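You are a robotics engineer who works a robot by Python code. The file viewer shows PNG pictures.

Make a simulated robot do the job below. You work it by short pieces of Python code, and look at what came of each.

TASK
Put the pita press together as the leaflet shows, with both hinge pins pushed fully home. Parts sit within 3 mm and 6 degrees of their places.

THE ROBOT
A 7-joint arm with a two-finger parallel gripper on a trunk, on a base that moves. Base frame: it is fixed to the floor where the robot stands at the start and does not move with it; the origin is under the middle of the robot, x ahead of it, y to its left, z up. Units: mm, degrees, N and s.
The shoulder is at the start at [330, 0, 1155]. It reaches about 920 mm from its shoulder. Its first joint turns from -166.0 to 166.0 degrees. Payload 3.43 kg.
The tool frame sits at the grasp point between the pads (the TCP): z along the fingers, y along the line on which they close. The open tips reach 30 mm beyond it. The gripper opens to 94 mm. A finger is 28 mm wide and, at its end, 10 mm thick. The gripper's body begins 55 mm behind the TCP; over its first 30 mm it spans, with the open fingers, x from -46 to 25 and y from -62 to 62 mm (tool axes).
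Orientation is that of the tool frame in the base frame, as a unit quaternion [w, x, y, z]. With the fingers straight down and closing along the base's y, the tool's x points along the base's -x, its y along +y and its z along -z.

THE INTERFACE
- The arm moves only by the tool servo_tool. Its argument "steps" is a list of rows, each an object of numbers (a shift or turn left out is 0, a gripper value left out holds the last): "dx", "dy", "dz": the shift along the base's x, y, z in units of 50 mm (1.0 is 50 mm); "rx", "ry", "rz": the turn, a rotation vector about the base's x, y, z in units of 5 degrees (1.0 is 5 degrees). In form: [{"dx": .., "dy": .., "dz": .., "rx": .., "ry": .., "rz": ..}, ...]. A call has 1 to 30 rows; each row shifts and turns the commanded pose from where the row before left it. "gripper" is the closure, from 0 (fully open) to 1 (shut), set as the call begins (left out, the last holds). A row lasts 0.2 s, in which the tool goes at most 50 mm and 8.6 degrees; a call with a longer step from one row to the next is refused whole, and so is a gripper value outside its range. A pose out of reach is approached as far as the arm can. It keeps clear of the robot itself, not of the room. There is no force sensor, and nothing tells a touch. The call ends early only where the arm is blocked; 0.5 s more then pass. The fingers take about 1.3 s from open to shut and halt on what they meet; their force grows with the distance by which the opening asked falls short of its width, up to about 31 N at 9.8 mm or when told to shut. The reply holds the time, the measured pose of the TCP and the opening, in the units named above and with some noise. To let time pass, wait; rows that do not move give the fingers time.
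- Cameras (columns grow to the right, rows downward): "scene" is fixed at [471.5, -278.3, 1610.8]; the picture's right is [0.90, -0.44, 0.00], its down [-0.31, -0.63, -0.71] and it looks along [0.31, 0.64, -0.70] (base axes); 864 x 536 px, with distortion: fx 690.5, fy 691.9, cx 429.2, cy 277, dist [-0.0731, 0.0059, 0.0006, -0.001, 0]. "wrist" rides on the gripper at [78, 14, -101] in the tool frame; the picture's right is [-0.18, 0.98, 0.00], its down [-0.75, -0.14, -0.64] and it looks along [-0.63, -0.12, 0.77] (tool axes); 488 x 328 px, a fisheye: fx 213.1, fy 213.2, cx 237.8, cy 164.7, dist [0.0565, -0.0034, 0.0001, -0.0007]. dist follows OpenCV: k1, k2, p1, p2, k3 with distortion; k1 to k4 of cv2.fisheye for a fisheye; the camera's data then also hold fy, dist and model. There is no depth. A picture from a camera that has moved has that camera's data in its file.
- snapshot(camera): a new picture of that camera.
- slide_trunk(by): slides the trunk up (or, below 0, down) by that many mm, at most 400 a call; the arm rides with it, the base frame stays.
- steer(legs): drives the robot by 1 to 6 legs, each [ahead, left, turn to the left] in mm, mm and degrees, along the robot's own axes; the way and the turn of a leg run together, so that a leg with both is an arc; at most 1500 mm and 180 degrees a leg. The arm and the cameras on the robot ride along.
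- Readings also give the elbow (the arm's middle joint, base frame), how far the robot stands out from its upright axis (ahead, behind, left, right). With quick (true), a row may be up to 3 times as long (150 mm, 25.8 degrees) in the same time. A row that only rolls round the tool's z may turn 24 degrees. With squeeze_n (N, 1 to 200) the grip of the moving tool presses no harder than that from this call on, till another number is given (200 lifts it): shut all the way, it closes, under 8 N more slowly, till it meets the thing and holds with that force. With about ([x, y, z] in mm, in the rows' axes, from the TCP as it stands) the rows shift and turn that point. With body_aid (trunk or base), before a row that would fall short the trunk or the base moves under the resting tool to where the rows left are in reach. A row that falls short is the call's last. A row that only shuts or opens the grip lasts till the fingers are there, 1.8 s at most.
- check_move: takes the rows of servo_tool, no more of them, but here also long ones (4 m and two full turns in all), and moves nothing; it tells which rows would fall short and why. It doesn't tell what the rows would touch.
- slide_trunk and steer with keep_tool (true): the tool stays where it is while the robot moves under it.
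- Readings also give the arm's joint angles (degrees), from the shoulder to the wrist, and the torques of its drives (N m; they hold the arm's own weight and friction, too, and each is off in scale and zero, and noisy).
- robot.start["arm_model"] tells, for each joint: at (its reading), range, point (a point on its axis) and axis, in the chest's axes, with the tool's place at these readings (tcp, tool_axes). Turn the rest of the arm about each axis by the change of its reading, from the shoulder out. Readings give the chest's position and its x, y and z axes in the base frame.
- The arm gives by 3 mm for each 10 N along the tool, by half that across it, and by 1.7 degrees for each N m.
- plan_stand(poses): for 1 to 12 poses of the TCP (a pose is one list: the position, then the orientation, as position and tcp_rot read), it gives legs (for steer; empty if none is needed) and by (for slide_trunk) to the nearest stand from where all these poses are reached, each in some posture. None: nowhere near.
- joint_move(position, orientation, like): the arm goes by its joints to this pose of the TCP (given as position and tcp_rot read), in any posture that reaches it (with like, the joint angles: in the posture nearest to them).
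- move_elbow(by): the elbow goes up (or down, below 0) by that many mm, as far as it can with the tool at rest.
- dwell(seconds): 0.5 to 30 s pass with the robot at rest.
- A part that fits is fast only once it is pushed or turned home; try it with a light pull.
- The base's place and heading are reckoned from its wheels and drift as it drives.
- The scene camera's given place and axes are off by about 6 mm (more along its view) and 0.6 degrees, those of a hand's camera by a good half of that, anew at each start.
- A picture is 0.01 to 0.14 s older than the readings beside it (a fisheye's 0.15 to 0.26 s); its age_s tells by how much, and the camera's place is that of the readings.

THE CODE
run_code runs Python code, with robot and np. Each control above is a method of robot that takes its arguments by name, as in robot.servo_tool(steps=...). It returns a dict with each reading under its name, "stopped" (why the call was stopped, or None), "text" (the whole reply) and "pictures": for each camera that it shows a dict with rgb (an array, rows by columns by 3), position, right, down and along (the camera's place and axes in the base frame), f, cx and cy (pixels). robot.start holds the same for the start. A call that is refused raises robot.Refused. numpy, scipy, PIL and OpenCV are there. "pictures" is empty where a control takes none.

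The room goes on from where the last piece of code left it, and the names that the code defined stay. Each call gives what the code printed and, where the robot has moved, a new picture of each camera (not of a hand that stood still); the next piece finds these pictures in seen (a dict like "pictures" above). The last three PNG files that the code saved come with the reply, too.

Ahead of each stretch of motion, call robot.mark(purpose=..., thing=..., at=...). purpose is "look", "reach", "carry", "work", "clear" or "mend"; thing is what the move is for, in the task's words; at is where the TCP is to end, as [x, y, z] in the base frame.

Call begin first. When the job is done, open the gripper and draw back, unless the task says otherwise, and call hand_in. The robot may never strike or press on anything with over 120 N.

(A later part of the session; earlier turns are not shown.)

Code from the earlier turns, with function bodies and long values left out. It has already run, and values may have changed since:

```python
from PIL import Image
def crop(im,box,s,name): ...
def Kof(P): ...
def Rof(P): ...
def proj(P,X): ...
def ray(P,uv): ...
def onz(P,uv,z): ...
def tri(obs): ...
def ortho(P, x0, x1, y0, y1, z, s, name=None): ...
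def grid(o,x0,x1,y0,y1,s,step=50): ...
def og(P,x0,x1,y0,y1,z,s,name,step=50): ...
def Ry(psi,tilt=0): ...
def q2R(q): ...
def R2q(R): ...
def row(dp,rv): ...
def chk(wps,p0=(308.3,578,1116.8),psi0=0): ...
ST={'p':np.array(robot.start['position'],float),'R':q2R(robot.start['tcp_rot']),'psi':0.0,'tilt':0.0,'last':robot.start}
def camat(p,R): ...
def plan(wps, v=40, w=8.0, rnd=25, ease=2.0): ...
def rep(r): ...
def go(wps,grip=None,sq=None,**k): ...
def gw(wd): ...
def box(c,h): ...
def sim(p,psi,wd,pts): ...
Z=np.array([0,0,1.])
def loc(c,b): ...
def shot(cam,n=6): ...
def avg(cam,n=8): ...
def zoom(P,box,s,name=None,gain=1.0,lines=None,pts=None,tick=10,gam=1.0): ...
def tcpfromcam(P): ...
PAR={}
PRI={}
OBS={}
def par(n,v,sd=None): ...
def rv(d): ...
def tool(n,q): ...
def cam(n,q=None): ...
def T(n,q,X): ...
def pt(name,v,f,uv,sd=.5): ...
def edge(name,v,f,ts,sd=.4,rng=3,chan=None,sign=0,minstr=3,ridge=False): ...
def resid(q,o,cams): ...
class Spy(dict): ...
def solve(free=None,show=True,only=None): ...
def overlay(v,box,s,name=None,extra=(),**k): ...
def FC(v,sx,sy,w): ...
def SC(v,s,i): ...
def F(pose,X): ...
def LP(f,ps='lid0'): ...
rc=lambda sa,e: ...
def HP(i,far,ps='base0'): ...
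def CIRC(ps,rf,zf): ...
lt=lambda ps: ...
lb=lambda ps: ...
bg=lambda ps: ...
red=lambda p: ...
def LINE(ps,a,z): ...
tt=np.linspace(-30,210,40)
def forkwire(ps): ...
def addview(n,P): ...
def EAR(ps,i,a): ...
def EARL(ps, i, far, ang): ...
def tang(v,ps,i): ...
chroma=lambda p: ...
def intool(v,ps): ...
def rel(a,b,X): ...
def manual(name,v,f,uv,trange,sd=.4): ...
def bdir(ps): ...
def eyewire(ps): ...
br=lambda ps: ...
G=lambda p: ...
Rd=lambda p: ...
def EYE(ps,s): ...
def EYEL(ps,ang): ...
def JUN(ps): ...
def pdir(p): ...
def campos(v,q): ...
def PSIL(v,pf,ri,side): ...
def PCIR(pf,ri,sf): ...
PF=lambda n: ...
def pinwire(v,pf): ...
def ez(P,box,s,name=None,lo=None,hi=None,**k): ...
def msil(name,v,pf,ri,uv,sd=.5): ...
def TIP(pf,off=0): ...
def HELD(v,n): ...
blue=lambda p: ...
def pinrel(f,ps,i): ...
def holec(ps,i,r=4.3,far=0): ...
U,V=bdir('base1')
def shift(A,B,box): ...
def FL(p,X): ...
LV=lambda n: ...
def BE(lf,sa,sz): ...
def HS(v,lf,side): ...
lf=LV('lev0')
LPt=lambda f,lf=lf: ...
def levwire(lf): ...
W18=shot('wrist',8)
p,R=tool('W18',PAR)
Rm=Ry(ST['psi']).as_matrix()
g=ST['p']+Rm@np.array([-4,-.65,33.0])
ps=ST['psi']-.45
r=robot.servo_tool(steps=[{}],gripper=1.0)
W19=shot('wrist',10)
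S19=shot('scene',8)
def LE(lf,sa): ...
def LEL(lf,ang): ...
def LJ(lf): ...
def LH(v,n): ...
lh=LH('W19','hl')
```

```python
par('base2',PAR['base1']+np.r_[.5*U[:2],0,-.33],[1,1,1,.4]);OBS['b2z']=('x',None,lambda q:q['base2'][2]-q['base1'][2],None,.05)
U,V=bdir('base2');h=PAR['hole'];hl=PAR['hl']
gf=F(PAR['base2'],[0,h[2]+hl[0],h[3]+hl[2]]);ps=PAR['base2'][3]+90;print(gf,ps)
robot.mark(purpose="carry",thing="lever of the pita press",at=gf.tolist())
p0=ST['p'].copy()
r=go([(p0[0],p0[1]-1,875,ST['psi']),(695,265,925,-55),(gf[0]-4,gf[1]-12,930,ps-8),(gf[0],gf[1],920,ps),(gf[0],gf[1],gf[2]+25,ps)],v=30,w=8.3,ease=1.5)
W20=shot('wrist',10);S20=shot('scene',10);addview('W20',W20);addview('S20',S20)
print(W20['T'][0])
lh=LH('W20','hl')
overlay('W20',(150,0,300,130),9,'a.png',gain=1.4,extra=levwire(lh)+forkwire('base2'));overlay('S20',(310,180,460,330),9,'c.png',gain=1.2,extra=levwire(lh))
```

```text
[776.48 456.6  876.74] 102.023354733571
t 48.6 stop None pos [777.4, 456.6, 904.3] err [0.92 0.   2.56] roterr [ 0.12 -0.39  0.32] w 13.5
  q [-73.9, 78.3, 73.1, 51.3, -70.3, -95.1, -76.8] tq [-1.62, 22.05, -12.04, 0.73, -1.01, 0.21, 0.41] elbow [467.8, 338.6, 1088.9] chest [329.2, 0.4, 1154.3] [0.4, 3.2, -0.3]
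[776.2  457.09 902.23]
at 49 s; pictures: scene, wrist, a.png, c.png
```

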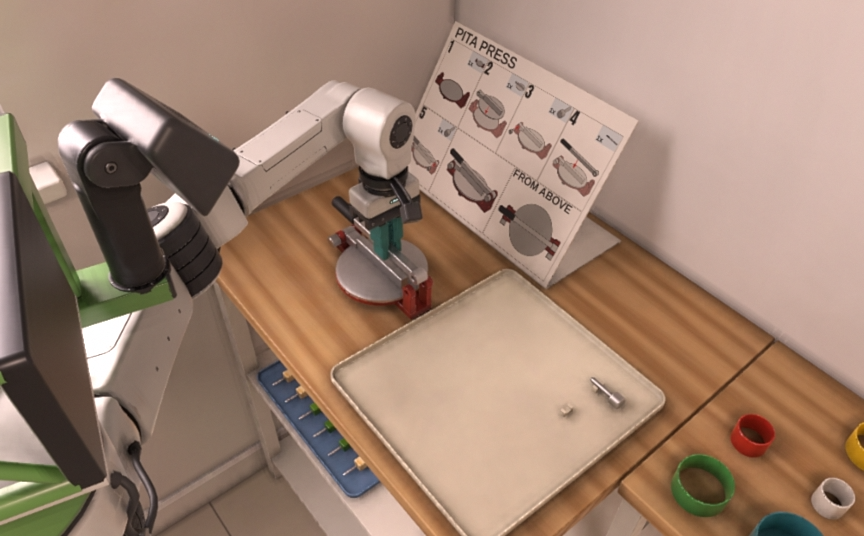

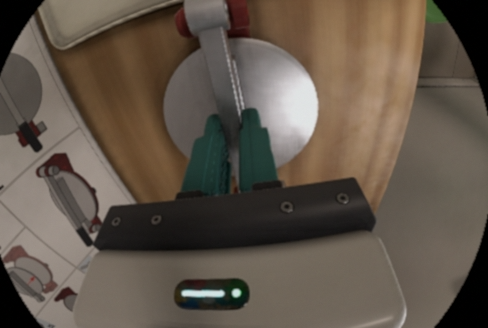

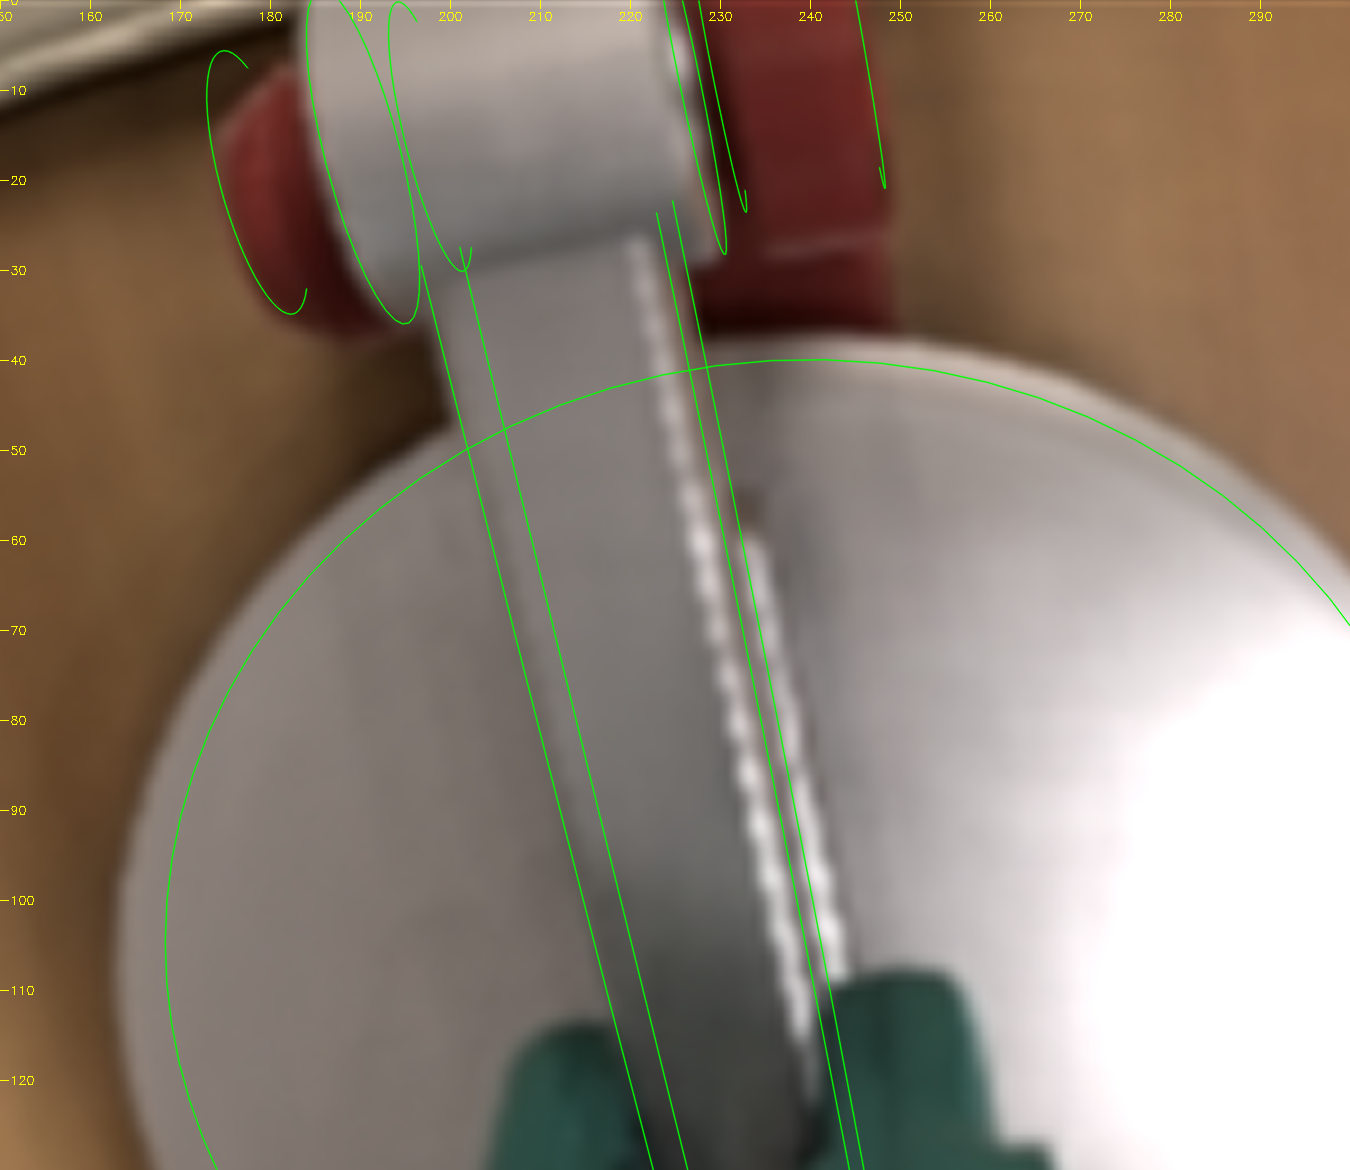

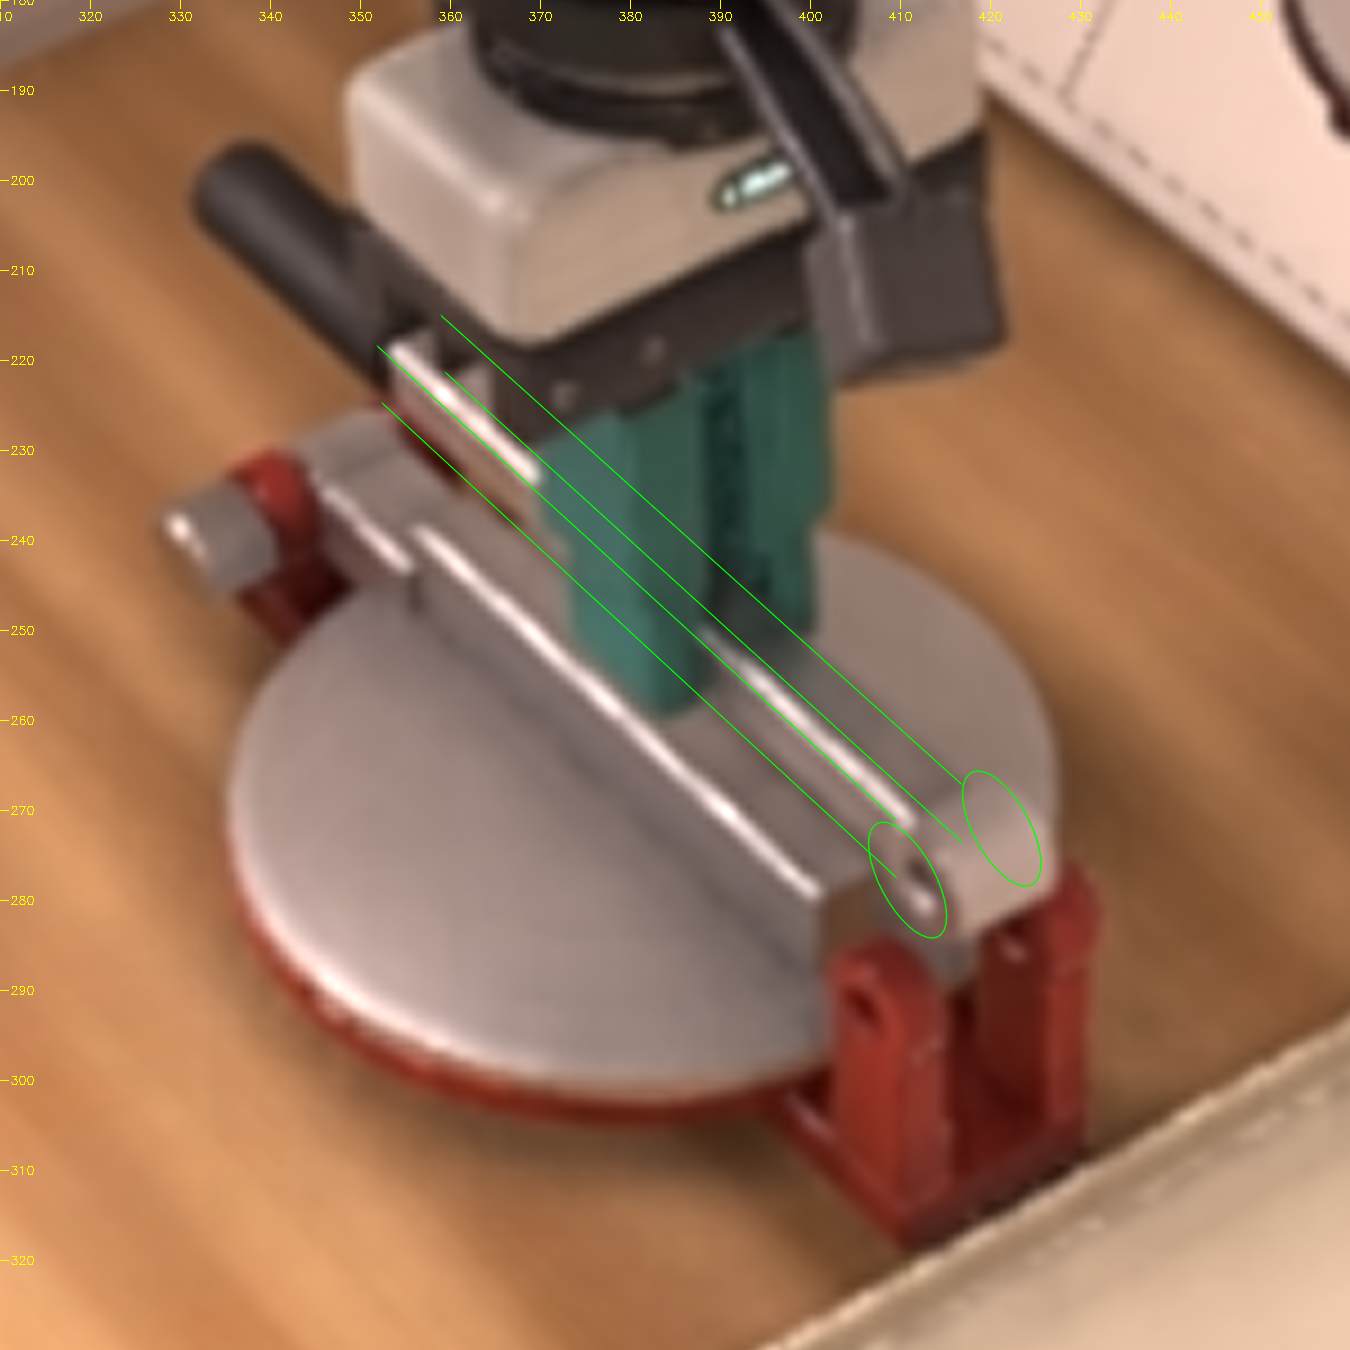

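```python
def fast(free):
    solve(free=free,show=False)
PRI['v_W20']=(np.zeros(6),np.array([1.5,1.5,1.2,.15,.15,.15]))
par('hl2',PAR['hl'],[.3,.3,.3,.2,.6]);lh=LH('W20','hl2')
par('lid6',PAR['lid5']+PAR['base2']-PAR['base1'],[1,1,1,.5]);OBS['l6']=('x',None,lambda q:np.r_[q['lid6'][2]-q['lid5'][2],rel2(q,'lid6','base2',[0,q['eye'][1],0])[1]-q['hole'][0],rel2(q,'lid6','base2',[0,q['eye'][1],0])[0]-.3],None,np.array([.05,.4,.4]))
def rel2(q,a,b,X): return F([0,0,0,-q[b][3]],F(q[a],X)-q[b][:3])
# tall fork in scene: unchanged by the first push
OBS['tf_same']=('x',None,lambda q:(F(q['base2'],[0,q['hole'][2],0])-F(q['base1'],[0,q['hole'][2],0]))[:2],None,.2)
manual('lv20j','W20',LJ(lh),[(202,30),(210,28.1),(218,26.4)],(-10,10),.5);manual('lv20n','W20',LEL(lh,176),[(195,35.6),(228.5,29)],(-10,10),.5)
pt('lv20h','S20',LPt(lambda q:[q['eye'][0],0,0],lh),(411.7,278),.4)
manual('lv20b','S20',lambda q,t:FL(lh(q),np.c_[np.full(len(t),q['bar'][0]-.4),t,np.full(len(t),q['bar'][1]-.4)]),[(356,220.3),(368,231.3),(395,256.5),(409.5,270)],(-160,-5),.5)
pt('led20','S20',lambda q:T('W20',q,q['led']),(391,201.7),.5)
for i,(s,j,uv) in enumerate([(1,2,(382.7,218.7)),(1,3,(372.8,223.7))]): pt('ss20%d'%i,'S20',SC('W20',s,j),uv)
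manual('ej20','W20',EARL('base2',1,0,0),[(236,28.6),(242,27.3),(247,26.3)],(0,1),.6)
manual('ej20f','W20',EARL('base2',1,1,0),[(189,38),(193,37.4)],(0,1),.6)
for rg in(3,1.5):
    print(edge('lv20e','W20',LE(lh,1),np.r_[80:160:12],rng=min(rg,2),chan=G),edge('lv20r','W20',LE(lh,1) if 0 else LE(lh,-1),np.r_[90:160:12],rng=min(rg,2),chan=G),
      [edge('lv20h%d'%s,'S20',HS('S20',lh,s),np.r_[-215:-190:6],rng=rg,chan=Rd,sd=.3) for s in(-1,1)],
      edge('ld20','W20',lt('lid6'),np.r_[5:80:5,108:200:5],rng=rg,chan=blue),edge('ls20','S20',lt('lid6'),np.r_[-50:-15:6,180:245:6],rng=rg,chan=blue),
      edge('e20n','W20',EAR('base2',1,0),np.r_[10:100:12],rng=rg,chan=chroma,minstr=2))
    fast(['v_W20','hl2','lid6','base2'])
solve(show=False)
def levrel(lh,ps='base2'):
    p=lh(PAR);a=F([0,0,0,-PAR[ps][3]],p[:3]-PAR[ps][:3])-[0,PAR['hole'][2],PAR['hole'][3]];print('eye rel fork',a,'yaw',(p[3]-PAR[ps][3])%360-180,'pitch',p[4]);return a
levrel(lh)
for k in('v_W20','hl2','lid6','base2','hole','ear','ler','rib','lidd'):print(k,PAR[k])
overlay('W20',(160,0,270,75),13,'a.png',gain=1.5,extra=[LE(lh,s)(PAR,tt) for s in(-1,1)]+forkwire('base2')[4:8]);overlay('S20',(325,185,440,325),9,'c.png',gain=1.2)
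```

```text
7 6 [5, 5] 34 13 8
7 6 [5, 5] 34 11 8
eye rel fork [-0.09 -2.78 26.19] yaw -0.11209855683452474 pitch -0.1888952717280827
v_W20 [ 1.05 -2.5  -0.45 -0.07  0.08 -0.13]
hl2 [77.2   0.41 22.75 -0.24 -0.24]
lid6 [773.42 473.29 824.34 191.88]
base2 [773.06 474.45 818.81  11.96]
hole [ 94.62  11.09 -94.75  34.11  20.38 -10.45]
ear [10.22 11.  ]
ler [10.66]
rib [  6.53  21.41 -61.65  60.6 ]
lidd [74.65  5.63]
at 49 s; pictures: a.png, c.png
```

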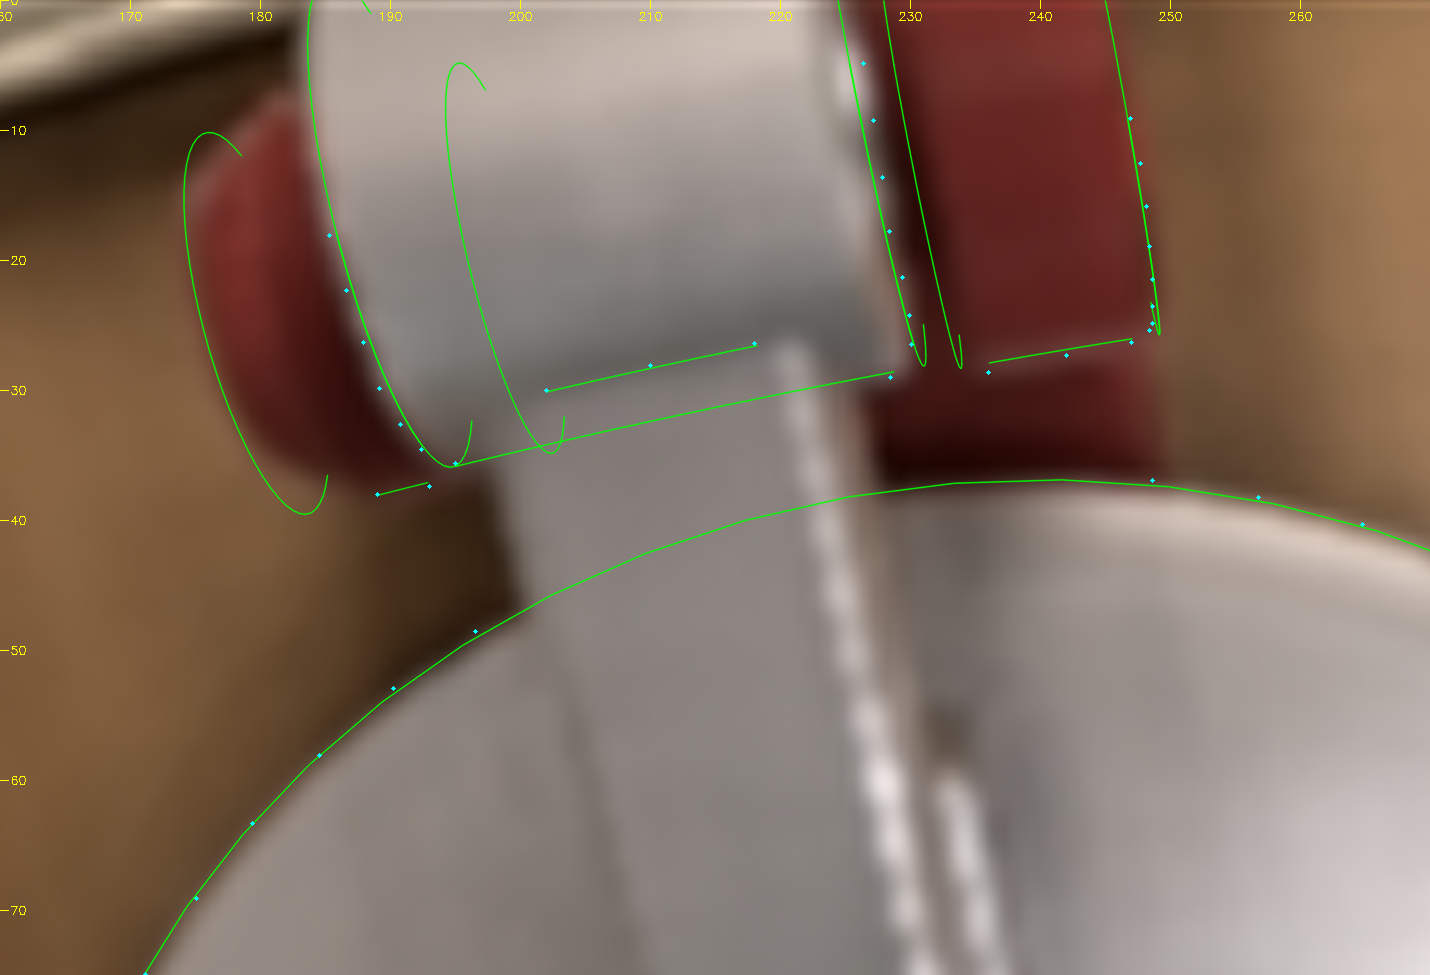

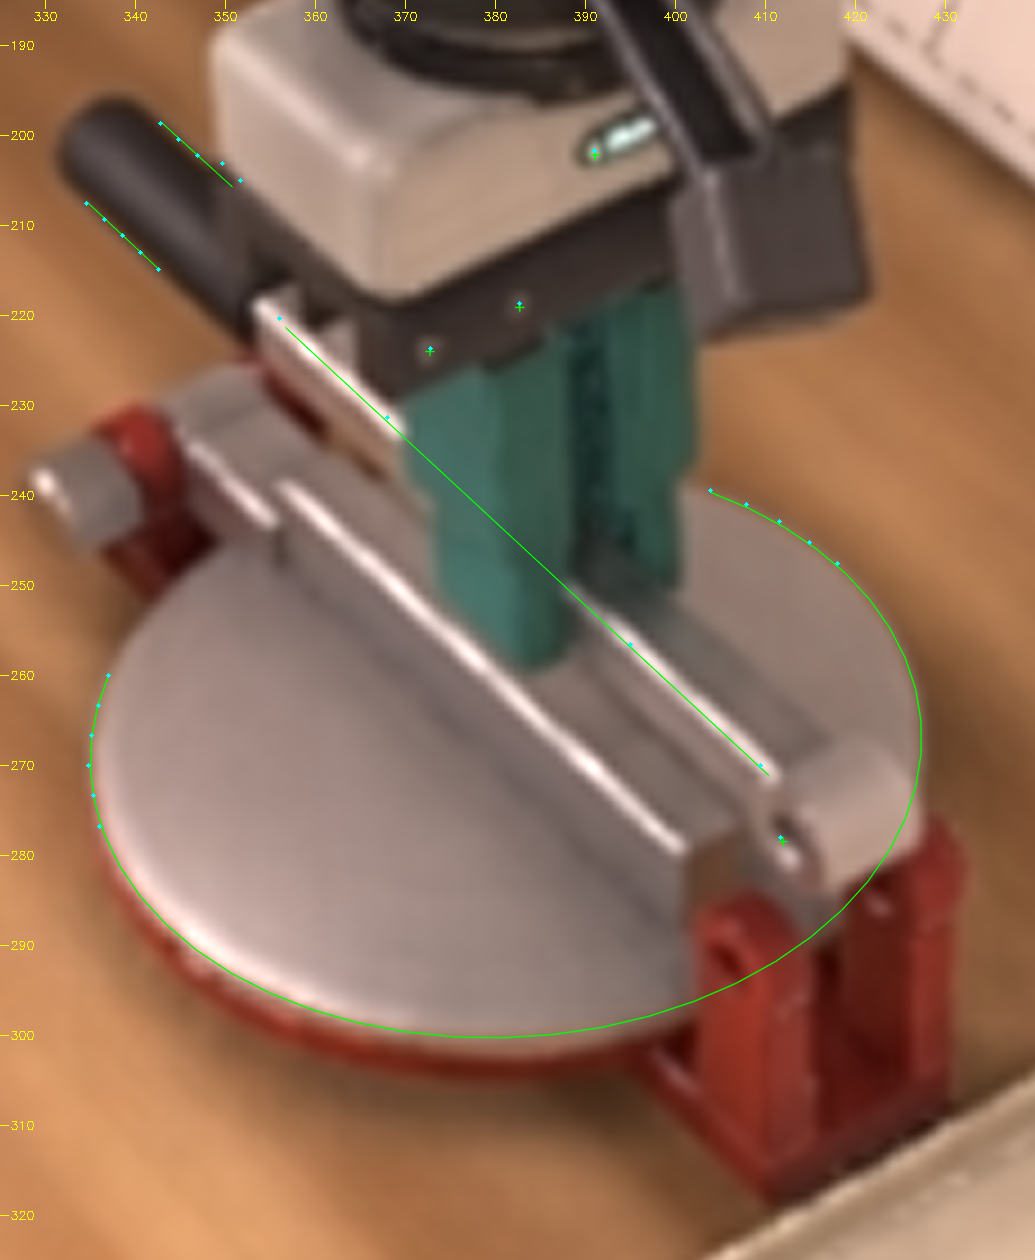

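```python
U,V=bdir('base2');g=ST['p']+2.5*V+.1*U
r=go([(*(g-3*Z),ST['psi']),(*(g-22*Z),ST['psi'])],v=6,ease=1)
W21=shot('wrist',10);S21=shot('scene',10);addview('W21',W21);addview('S21',S21)
print(W21['T'][0]-W20['T'][0],ST['p']-W20['cmd'][0])
PAR['v_W21'][:3]=tool('W20',PAR)[0]+ST['p']-W20['cmd'][0]-W21['T'][0];PRI['v_W21']=(np.zeros(6),np.array([1.5,1.5,1.2,.15,.15,.15]))
lh=LH('W21','hl2')
Image.fromarray(np.vstack([overlay('W21',(155,0,275,65),12,gain=1.5,extra=[LE(lh,s)(PAR,tt) for s in(-1,1)]+forkwire('base2')[4:8]),zoom(W21,(155,0,275,65),12,gain=1.5)])).save('a.png');overlay('S21',(325,195,440,325),9,'c.png',gain=1.2)
```

```text
t 49.9 stop None pos [776.8, 459.1, 880.4] err [0.74 0.04 0.66] roterr [-0.04 -0.41  0.07] w 13.5
  q [-73.6, 76.6, 73.3, 50.0, -69.0, -93.4, -75.8] tq [-1.27, 22.36, -11.79, 0.88, -0.96, 0.22, 0.35] elbow [467.9, 338.8, 1075.4] chest [329.3, 0.4, 1154.3] [0.4, 3.2, -0.3]
[  0.81   2.6  -20.72] [ -0.42   2.47 -22.  ]
at 50 s; pictures: scene, wrist, a.png, c.png
```

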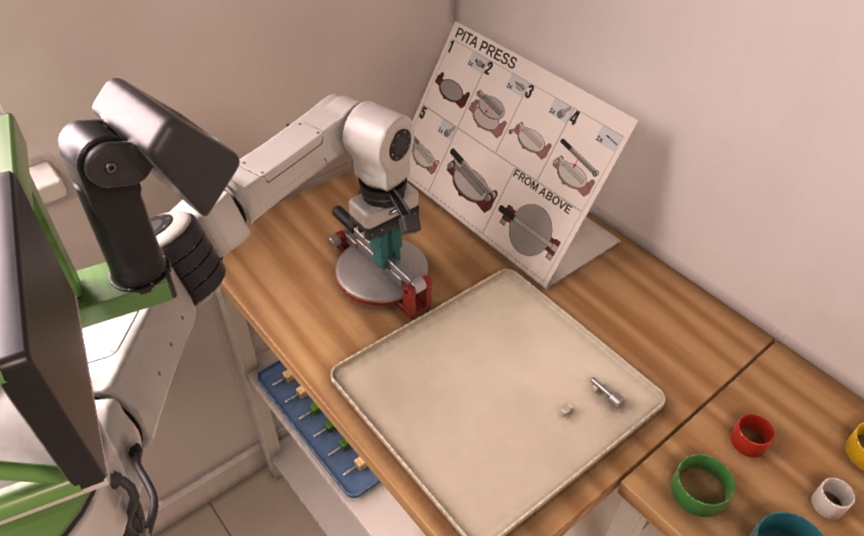

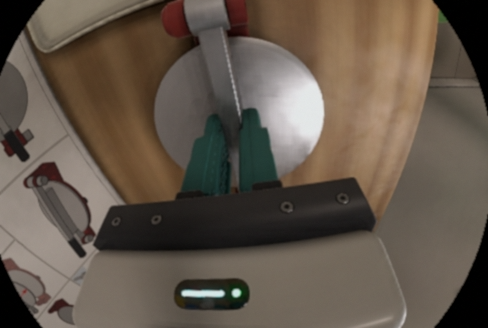

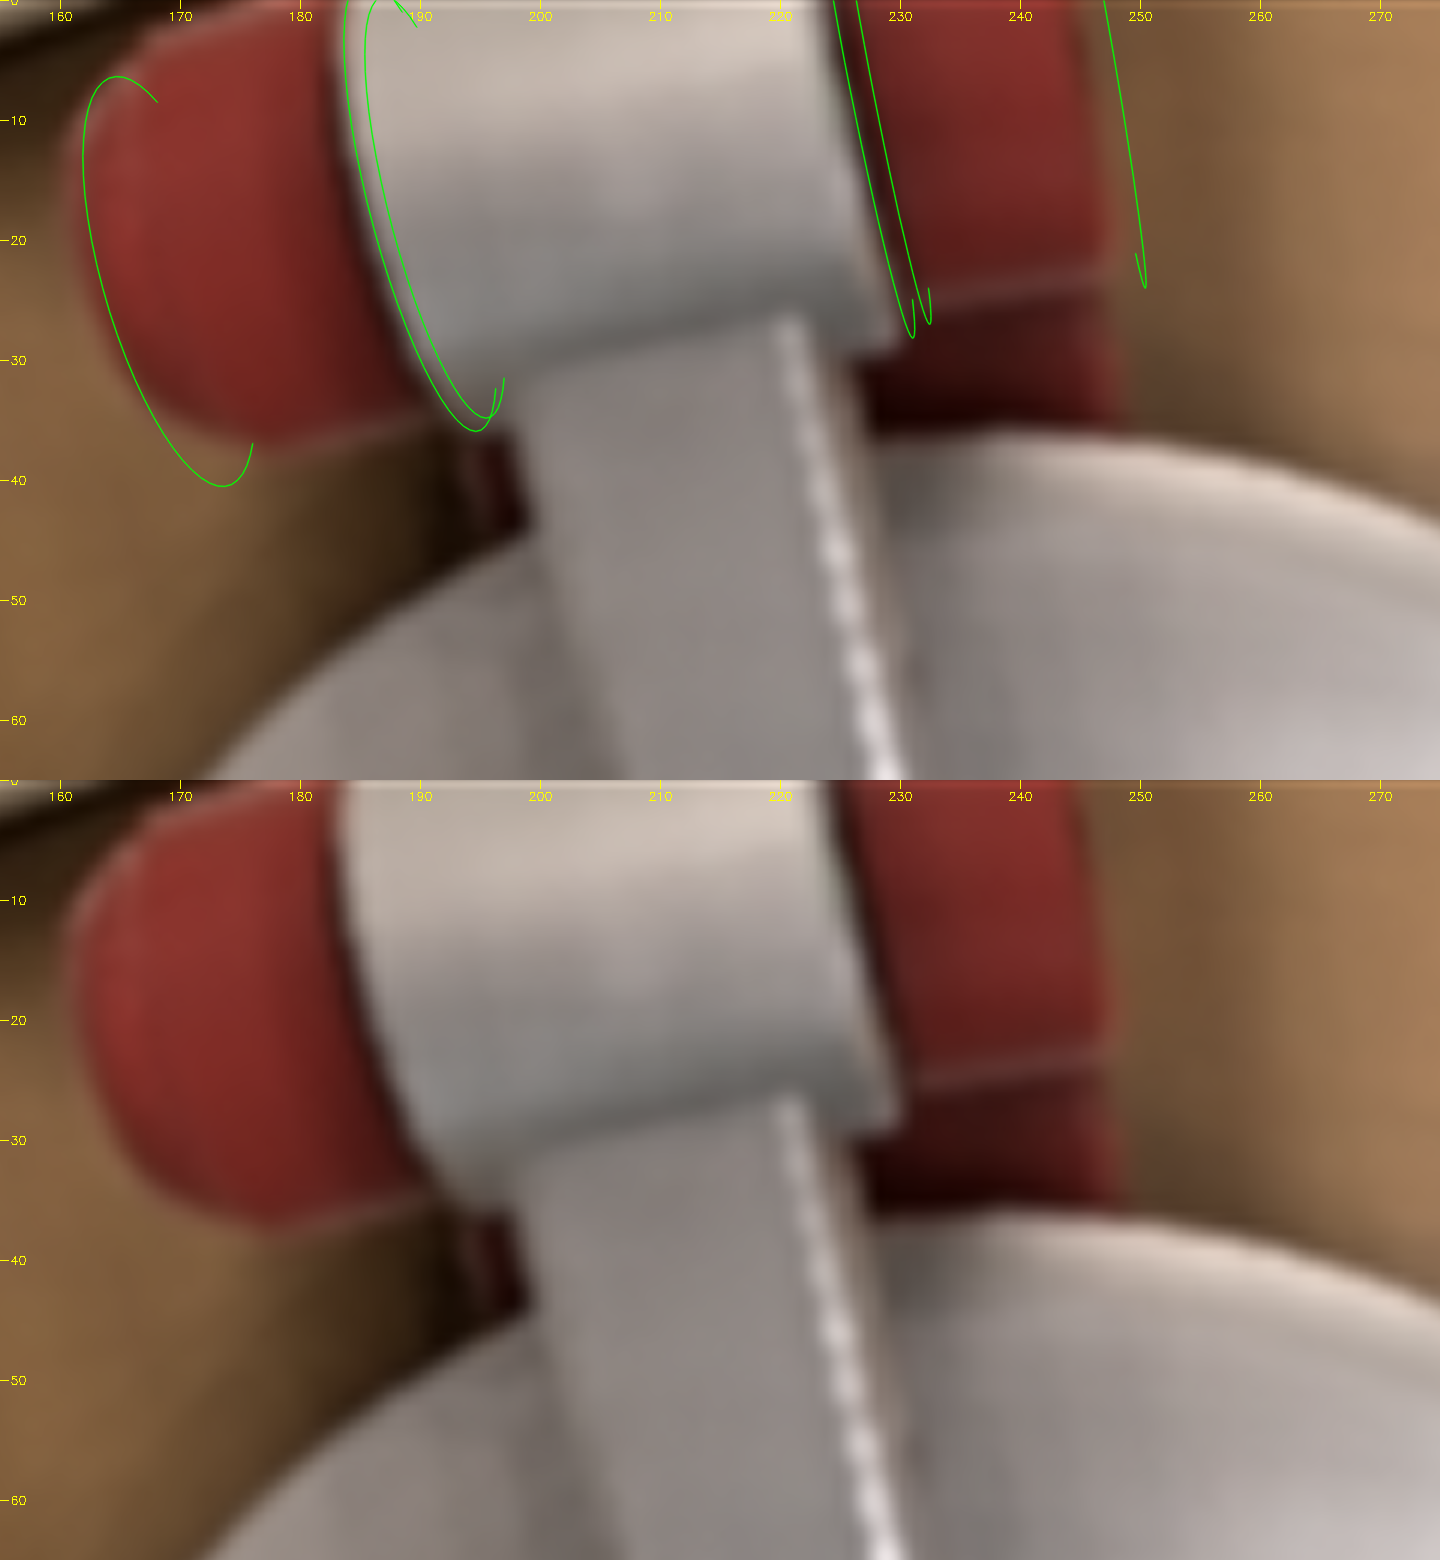

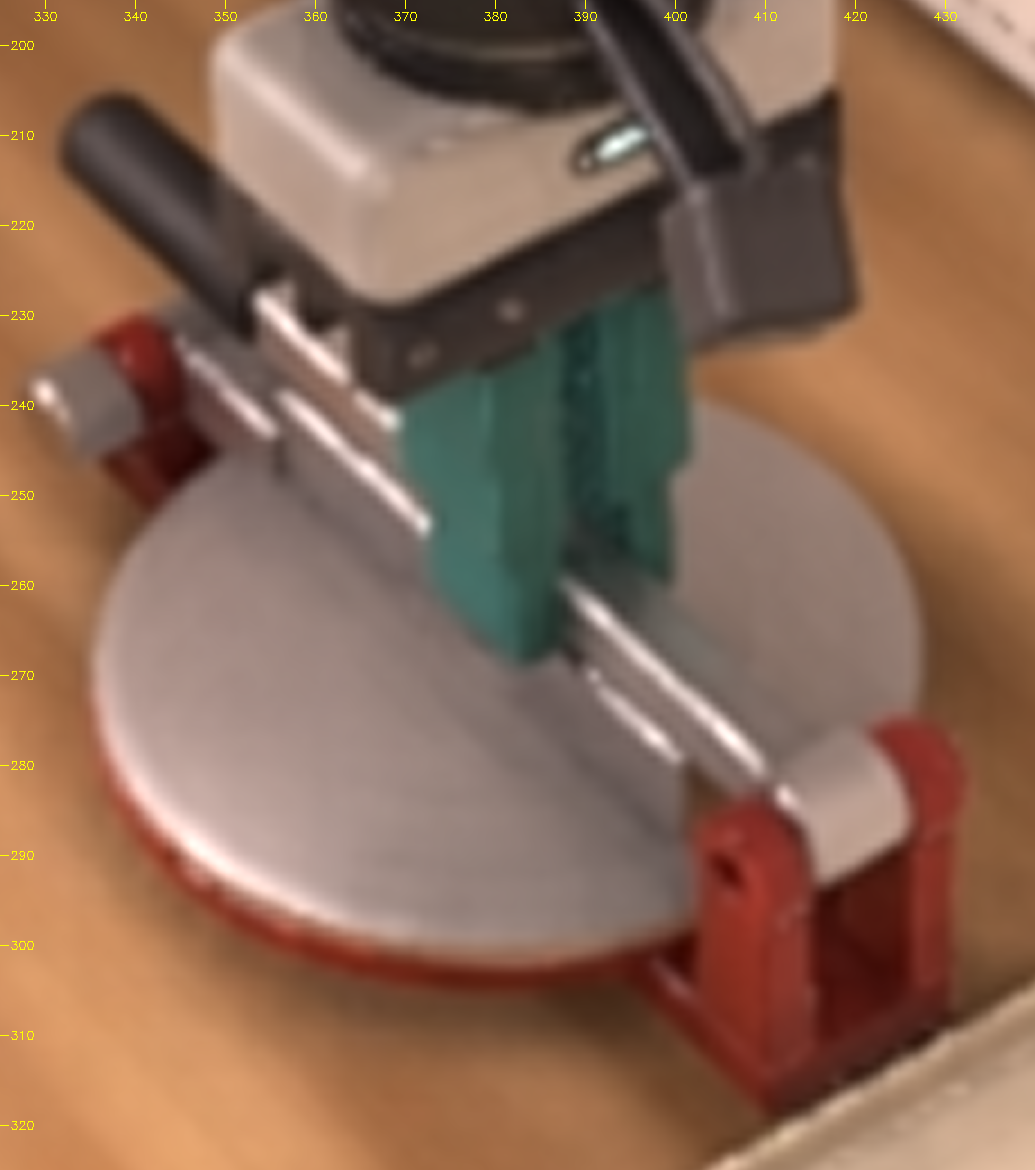

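```python
g=ST['p']-1.3*V-.3*U
r=go([(*(g-1.5*Z),ST['psi']),(*(g-4.6*Z),ST['psi'])],v=2.5,ease=.5)
W22=shot('wrist',10);S22=shot('scene',10);addview('W22',W22);addview('S22',S22)
Image.fromarray(np.vstack([zoom(W22,(155,0,275,60),12,gain=1.6),zoom(W21,(155,0,275,60),12,gain=1.6)])).save('a.png');zoom(S22,(325,195,440,325),9,'c.png',gain=1.2)
```

```text
t 50.6 stop None pos [775.0, 457.4, 879.3] err [-1.03 -0.33  4.16] roterr [ 0.12 -0.39  0.07] w 13.5
  q [-73.7, 76.3, 73.3, 50.2, -68.8, -93.2, -75.9] tq [-1.57, 19.86, -10.22, 0.61, -0.93, 0.23, 0.36] elbow [464.5, 338.9, 1079.3] chest [329.1, 0.4, 1154.4] [0.4, 3.2, -0.3]
at 51 s; pictures: scene, wrist, a.png, c.png
```

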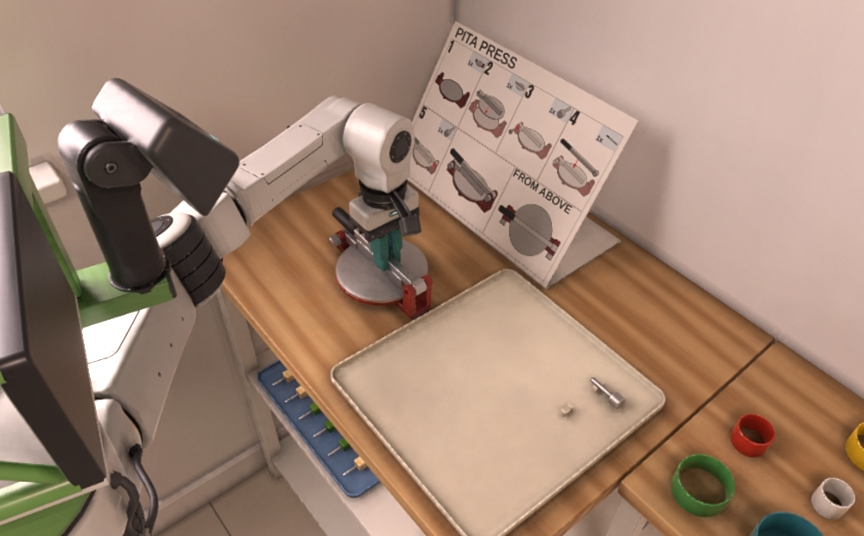

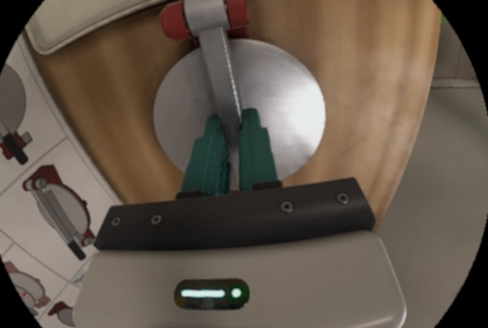

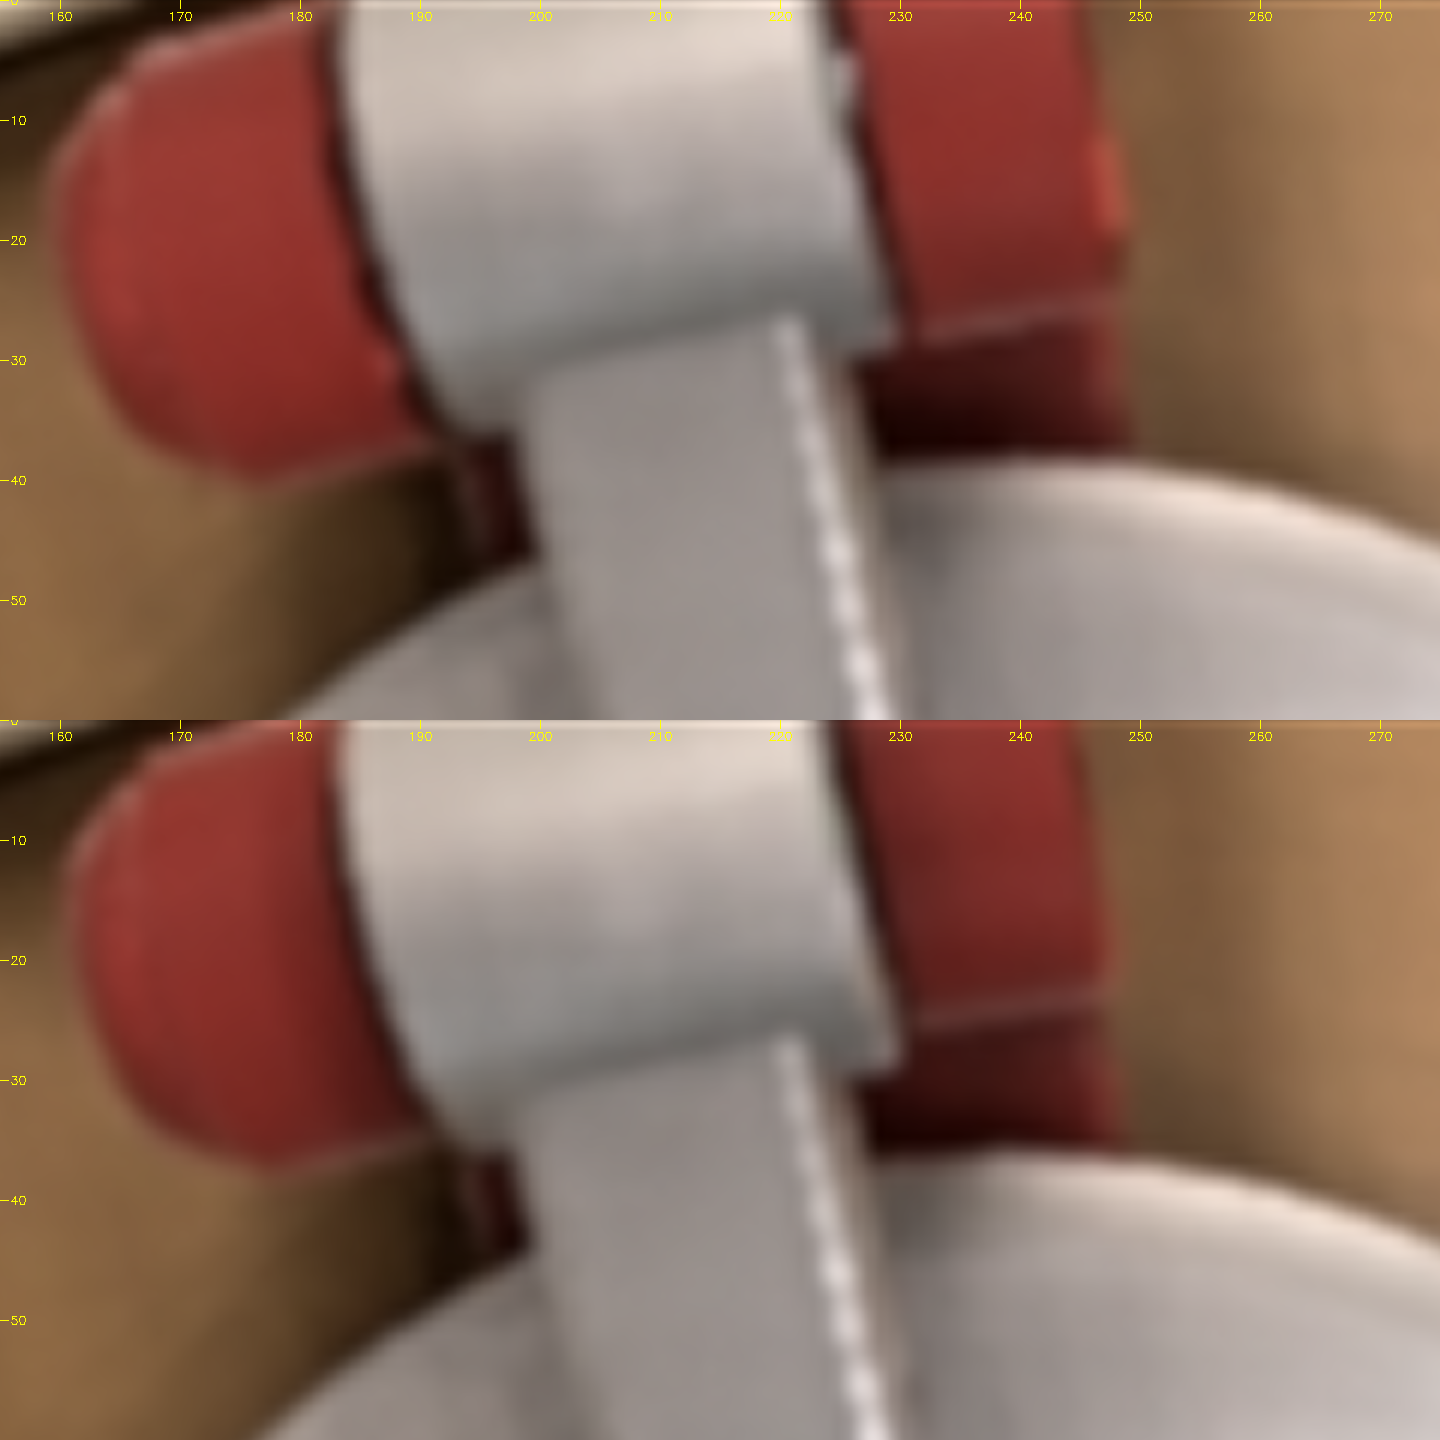

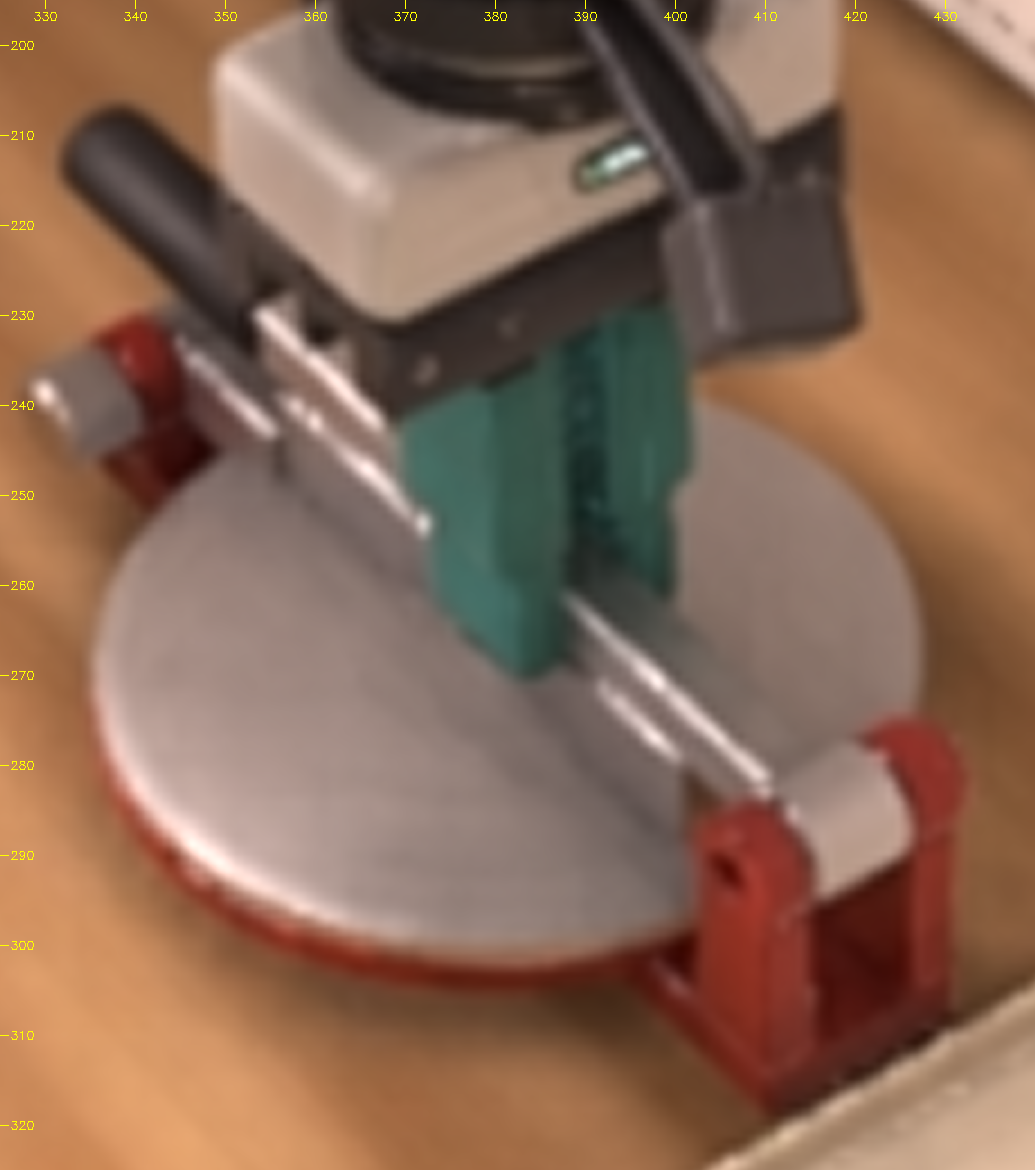

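```python
p0=ST['p'].copy()
robot.mark(purpose="clear",thing="lever of the pita press",at=(p0+45*Z).tolist())
r=robot.servo_tool(steps=[row([0,0,2.5],[0,0,0]),{},{},{}],gripper=gw(34));ST['p']=p0+2.5*Z;ST['last']=r;rep(r)
W23=shot('wrist',8);addview('W23',W23)
print(PAR['pb'],PAR['pa']);assert r['width']>24
d=pdir(PAR['pb']);g=PAR['pb'][:3]-18.5*d
robot.mark(purpose="reach",thing="second hinge pin",at=[g[0],g[1],834])
r=go([(p0[0],p0[1],915,ST['psi']),(p0[0]+25,p0[1]-45,935,ST['psi']),(g[0]-12,g[1]+30,905,102),(g[0],g[1],868,102)],v=40,ease=2)
W24=shot('wrist',10);S24=shot('scene',10);addview('W24',W24);addview('S24',S24)
Image.fromarray(np.vstack([zoom(W23,(155,0,275,60),12,gain=1.6),zoom(W22,(155,0,275,60),12,gain=1.6)])).save('a.png')
Image.fromarray(np.hstack([ez(W24,(207,92,262,175),13,tick=5),overlay('W24',(207,92,262,175),13,gain=1.3,extra=pinwire('W24',PF('pb')))])).save('b.png')
zoom(S24,(320,195,440,325),9,'c.png',gain=1.2)
```

```text
t 51.5 stop None pos [776.9, 458.2, 880.4] err [0.87 0.47 2.76] roterr [-0.02  0.16 -0.01] w 34.3
  q [-73.3, 76.5, 73.2, 49.5, -68.9, -93.7, -75.7] tq [-1.72, 22.2, -11.42, 0.1, -0.99, 0.15, 0.37] elbow [470.8, 338.0, 1077.9] chest [329.2, 0.4, 1154.3] [0.4, 3.2, -0.3]
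[964.01 107.73 811.87 102.45   0.16] [901.4   93.13 811.87 102.51   0.6 ]
t 54.7 stop None pos [966.0, 90.0, 869.1] err [-1.99  0.34  1.1 ] roterr [-0.09  0.07  0.18] w 34.3
  q [-34.8, 76.0, 72.8, 47.7, -68.2, -92.9, -112.4] tq [-1.93, 21.94, -10.81, 1.19, -0.95, 0.25, 0.35] elbow [649.1, 180.1, 1071.9] chest [329.8, -0.8, 1151.0] [0.4, 3.2, -0.3]
at 55 s; pictures: scene, wrist, a.png, b.png, c.png
```

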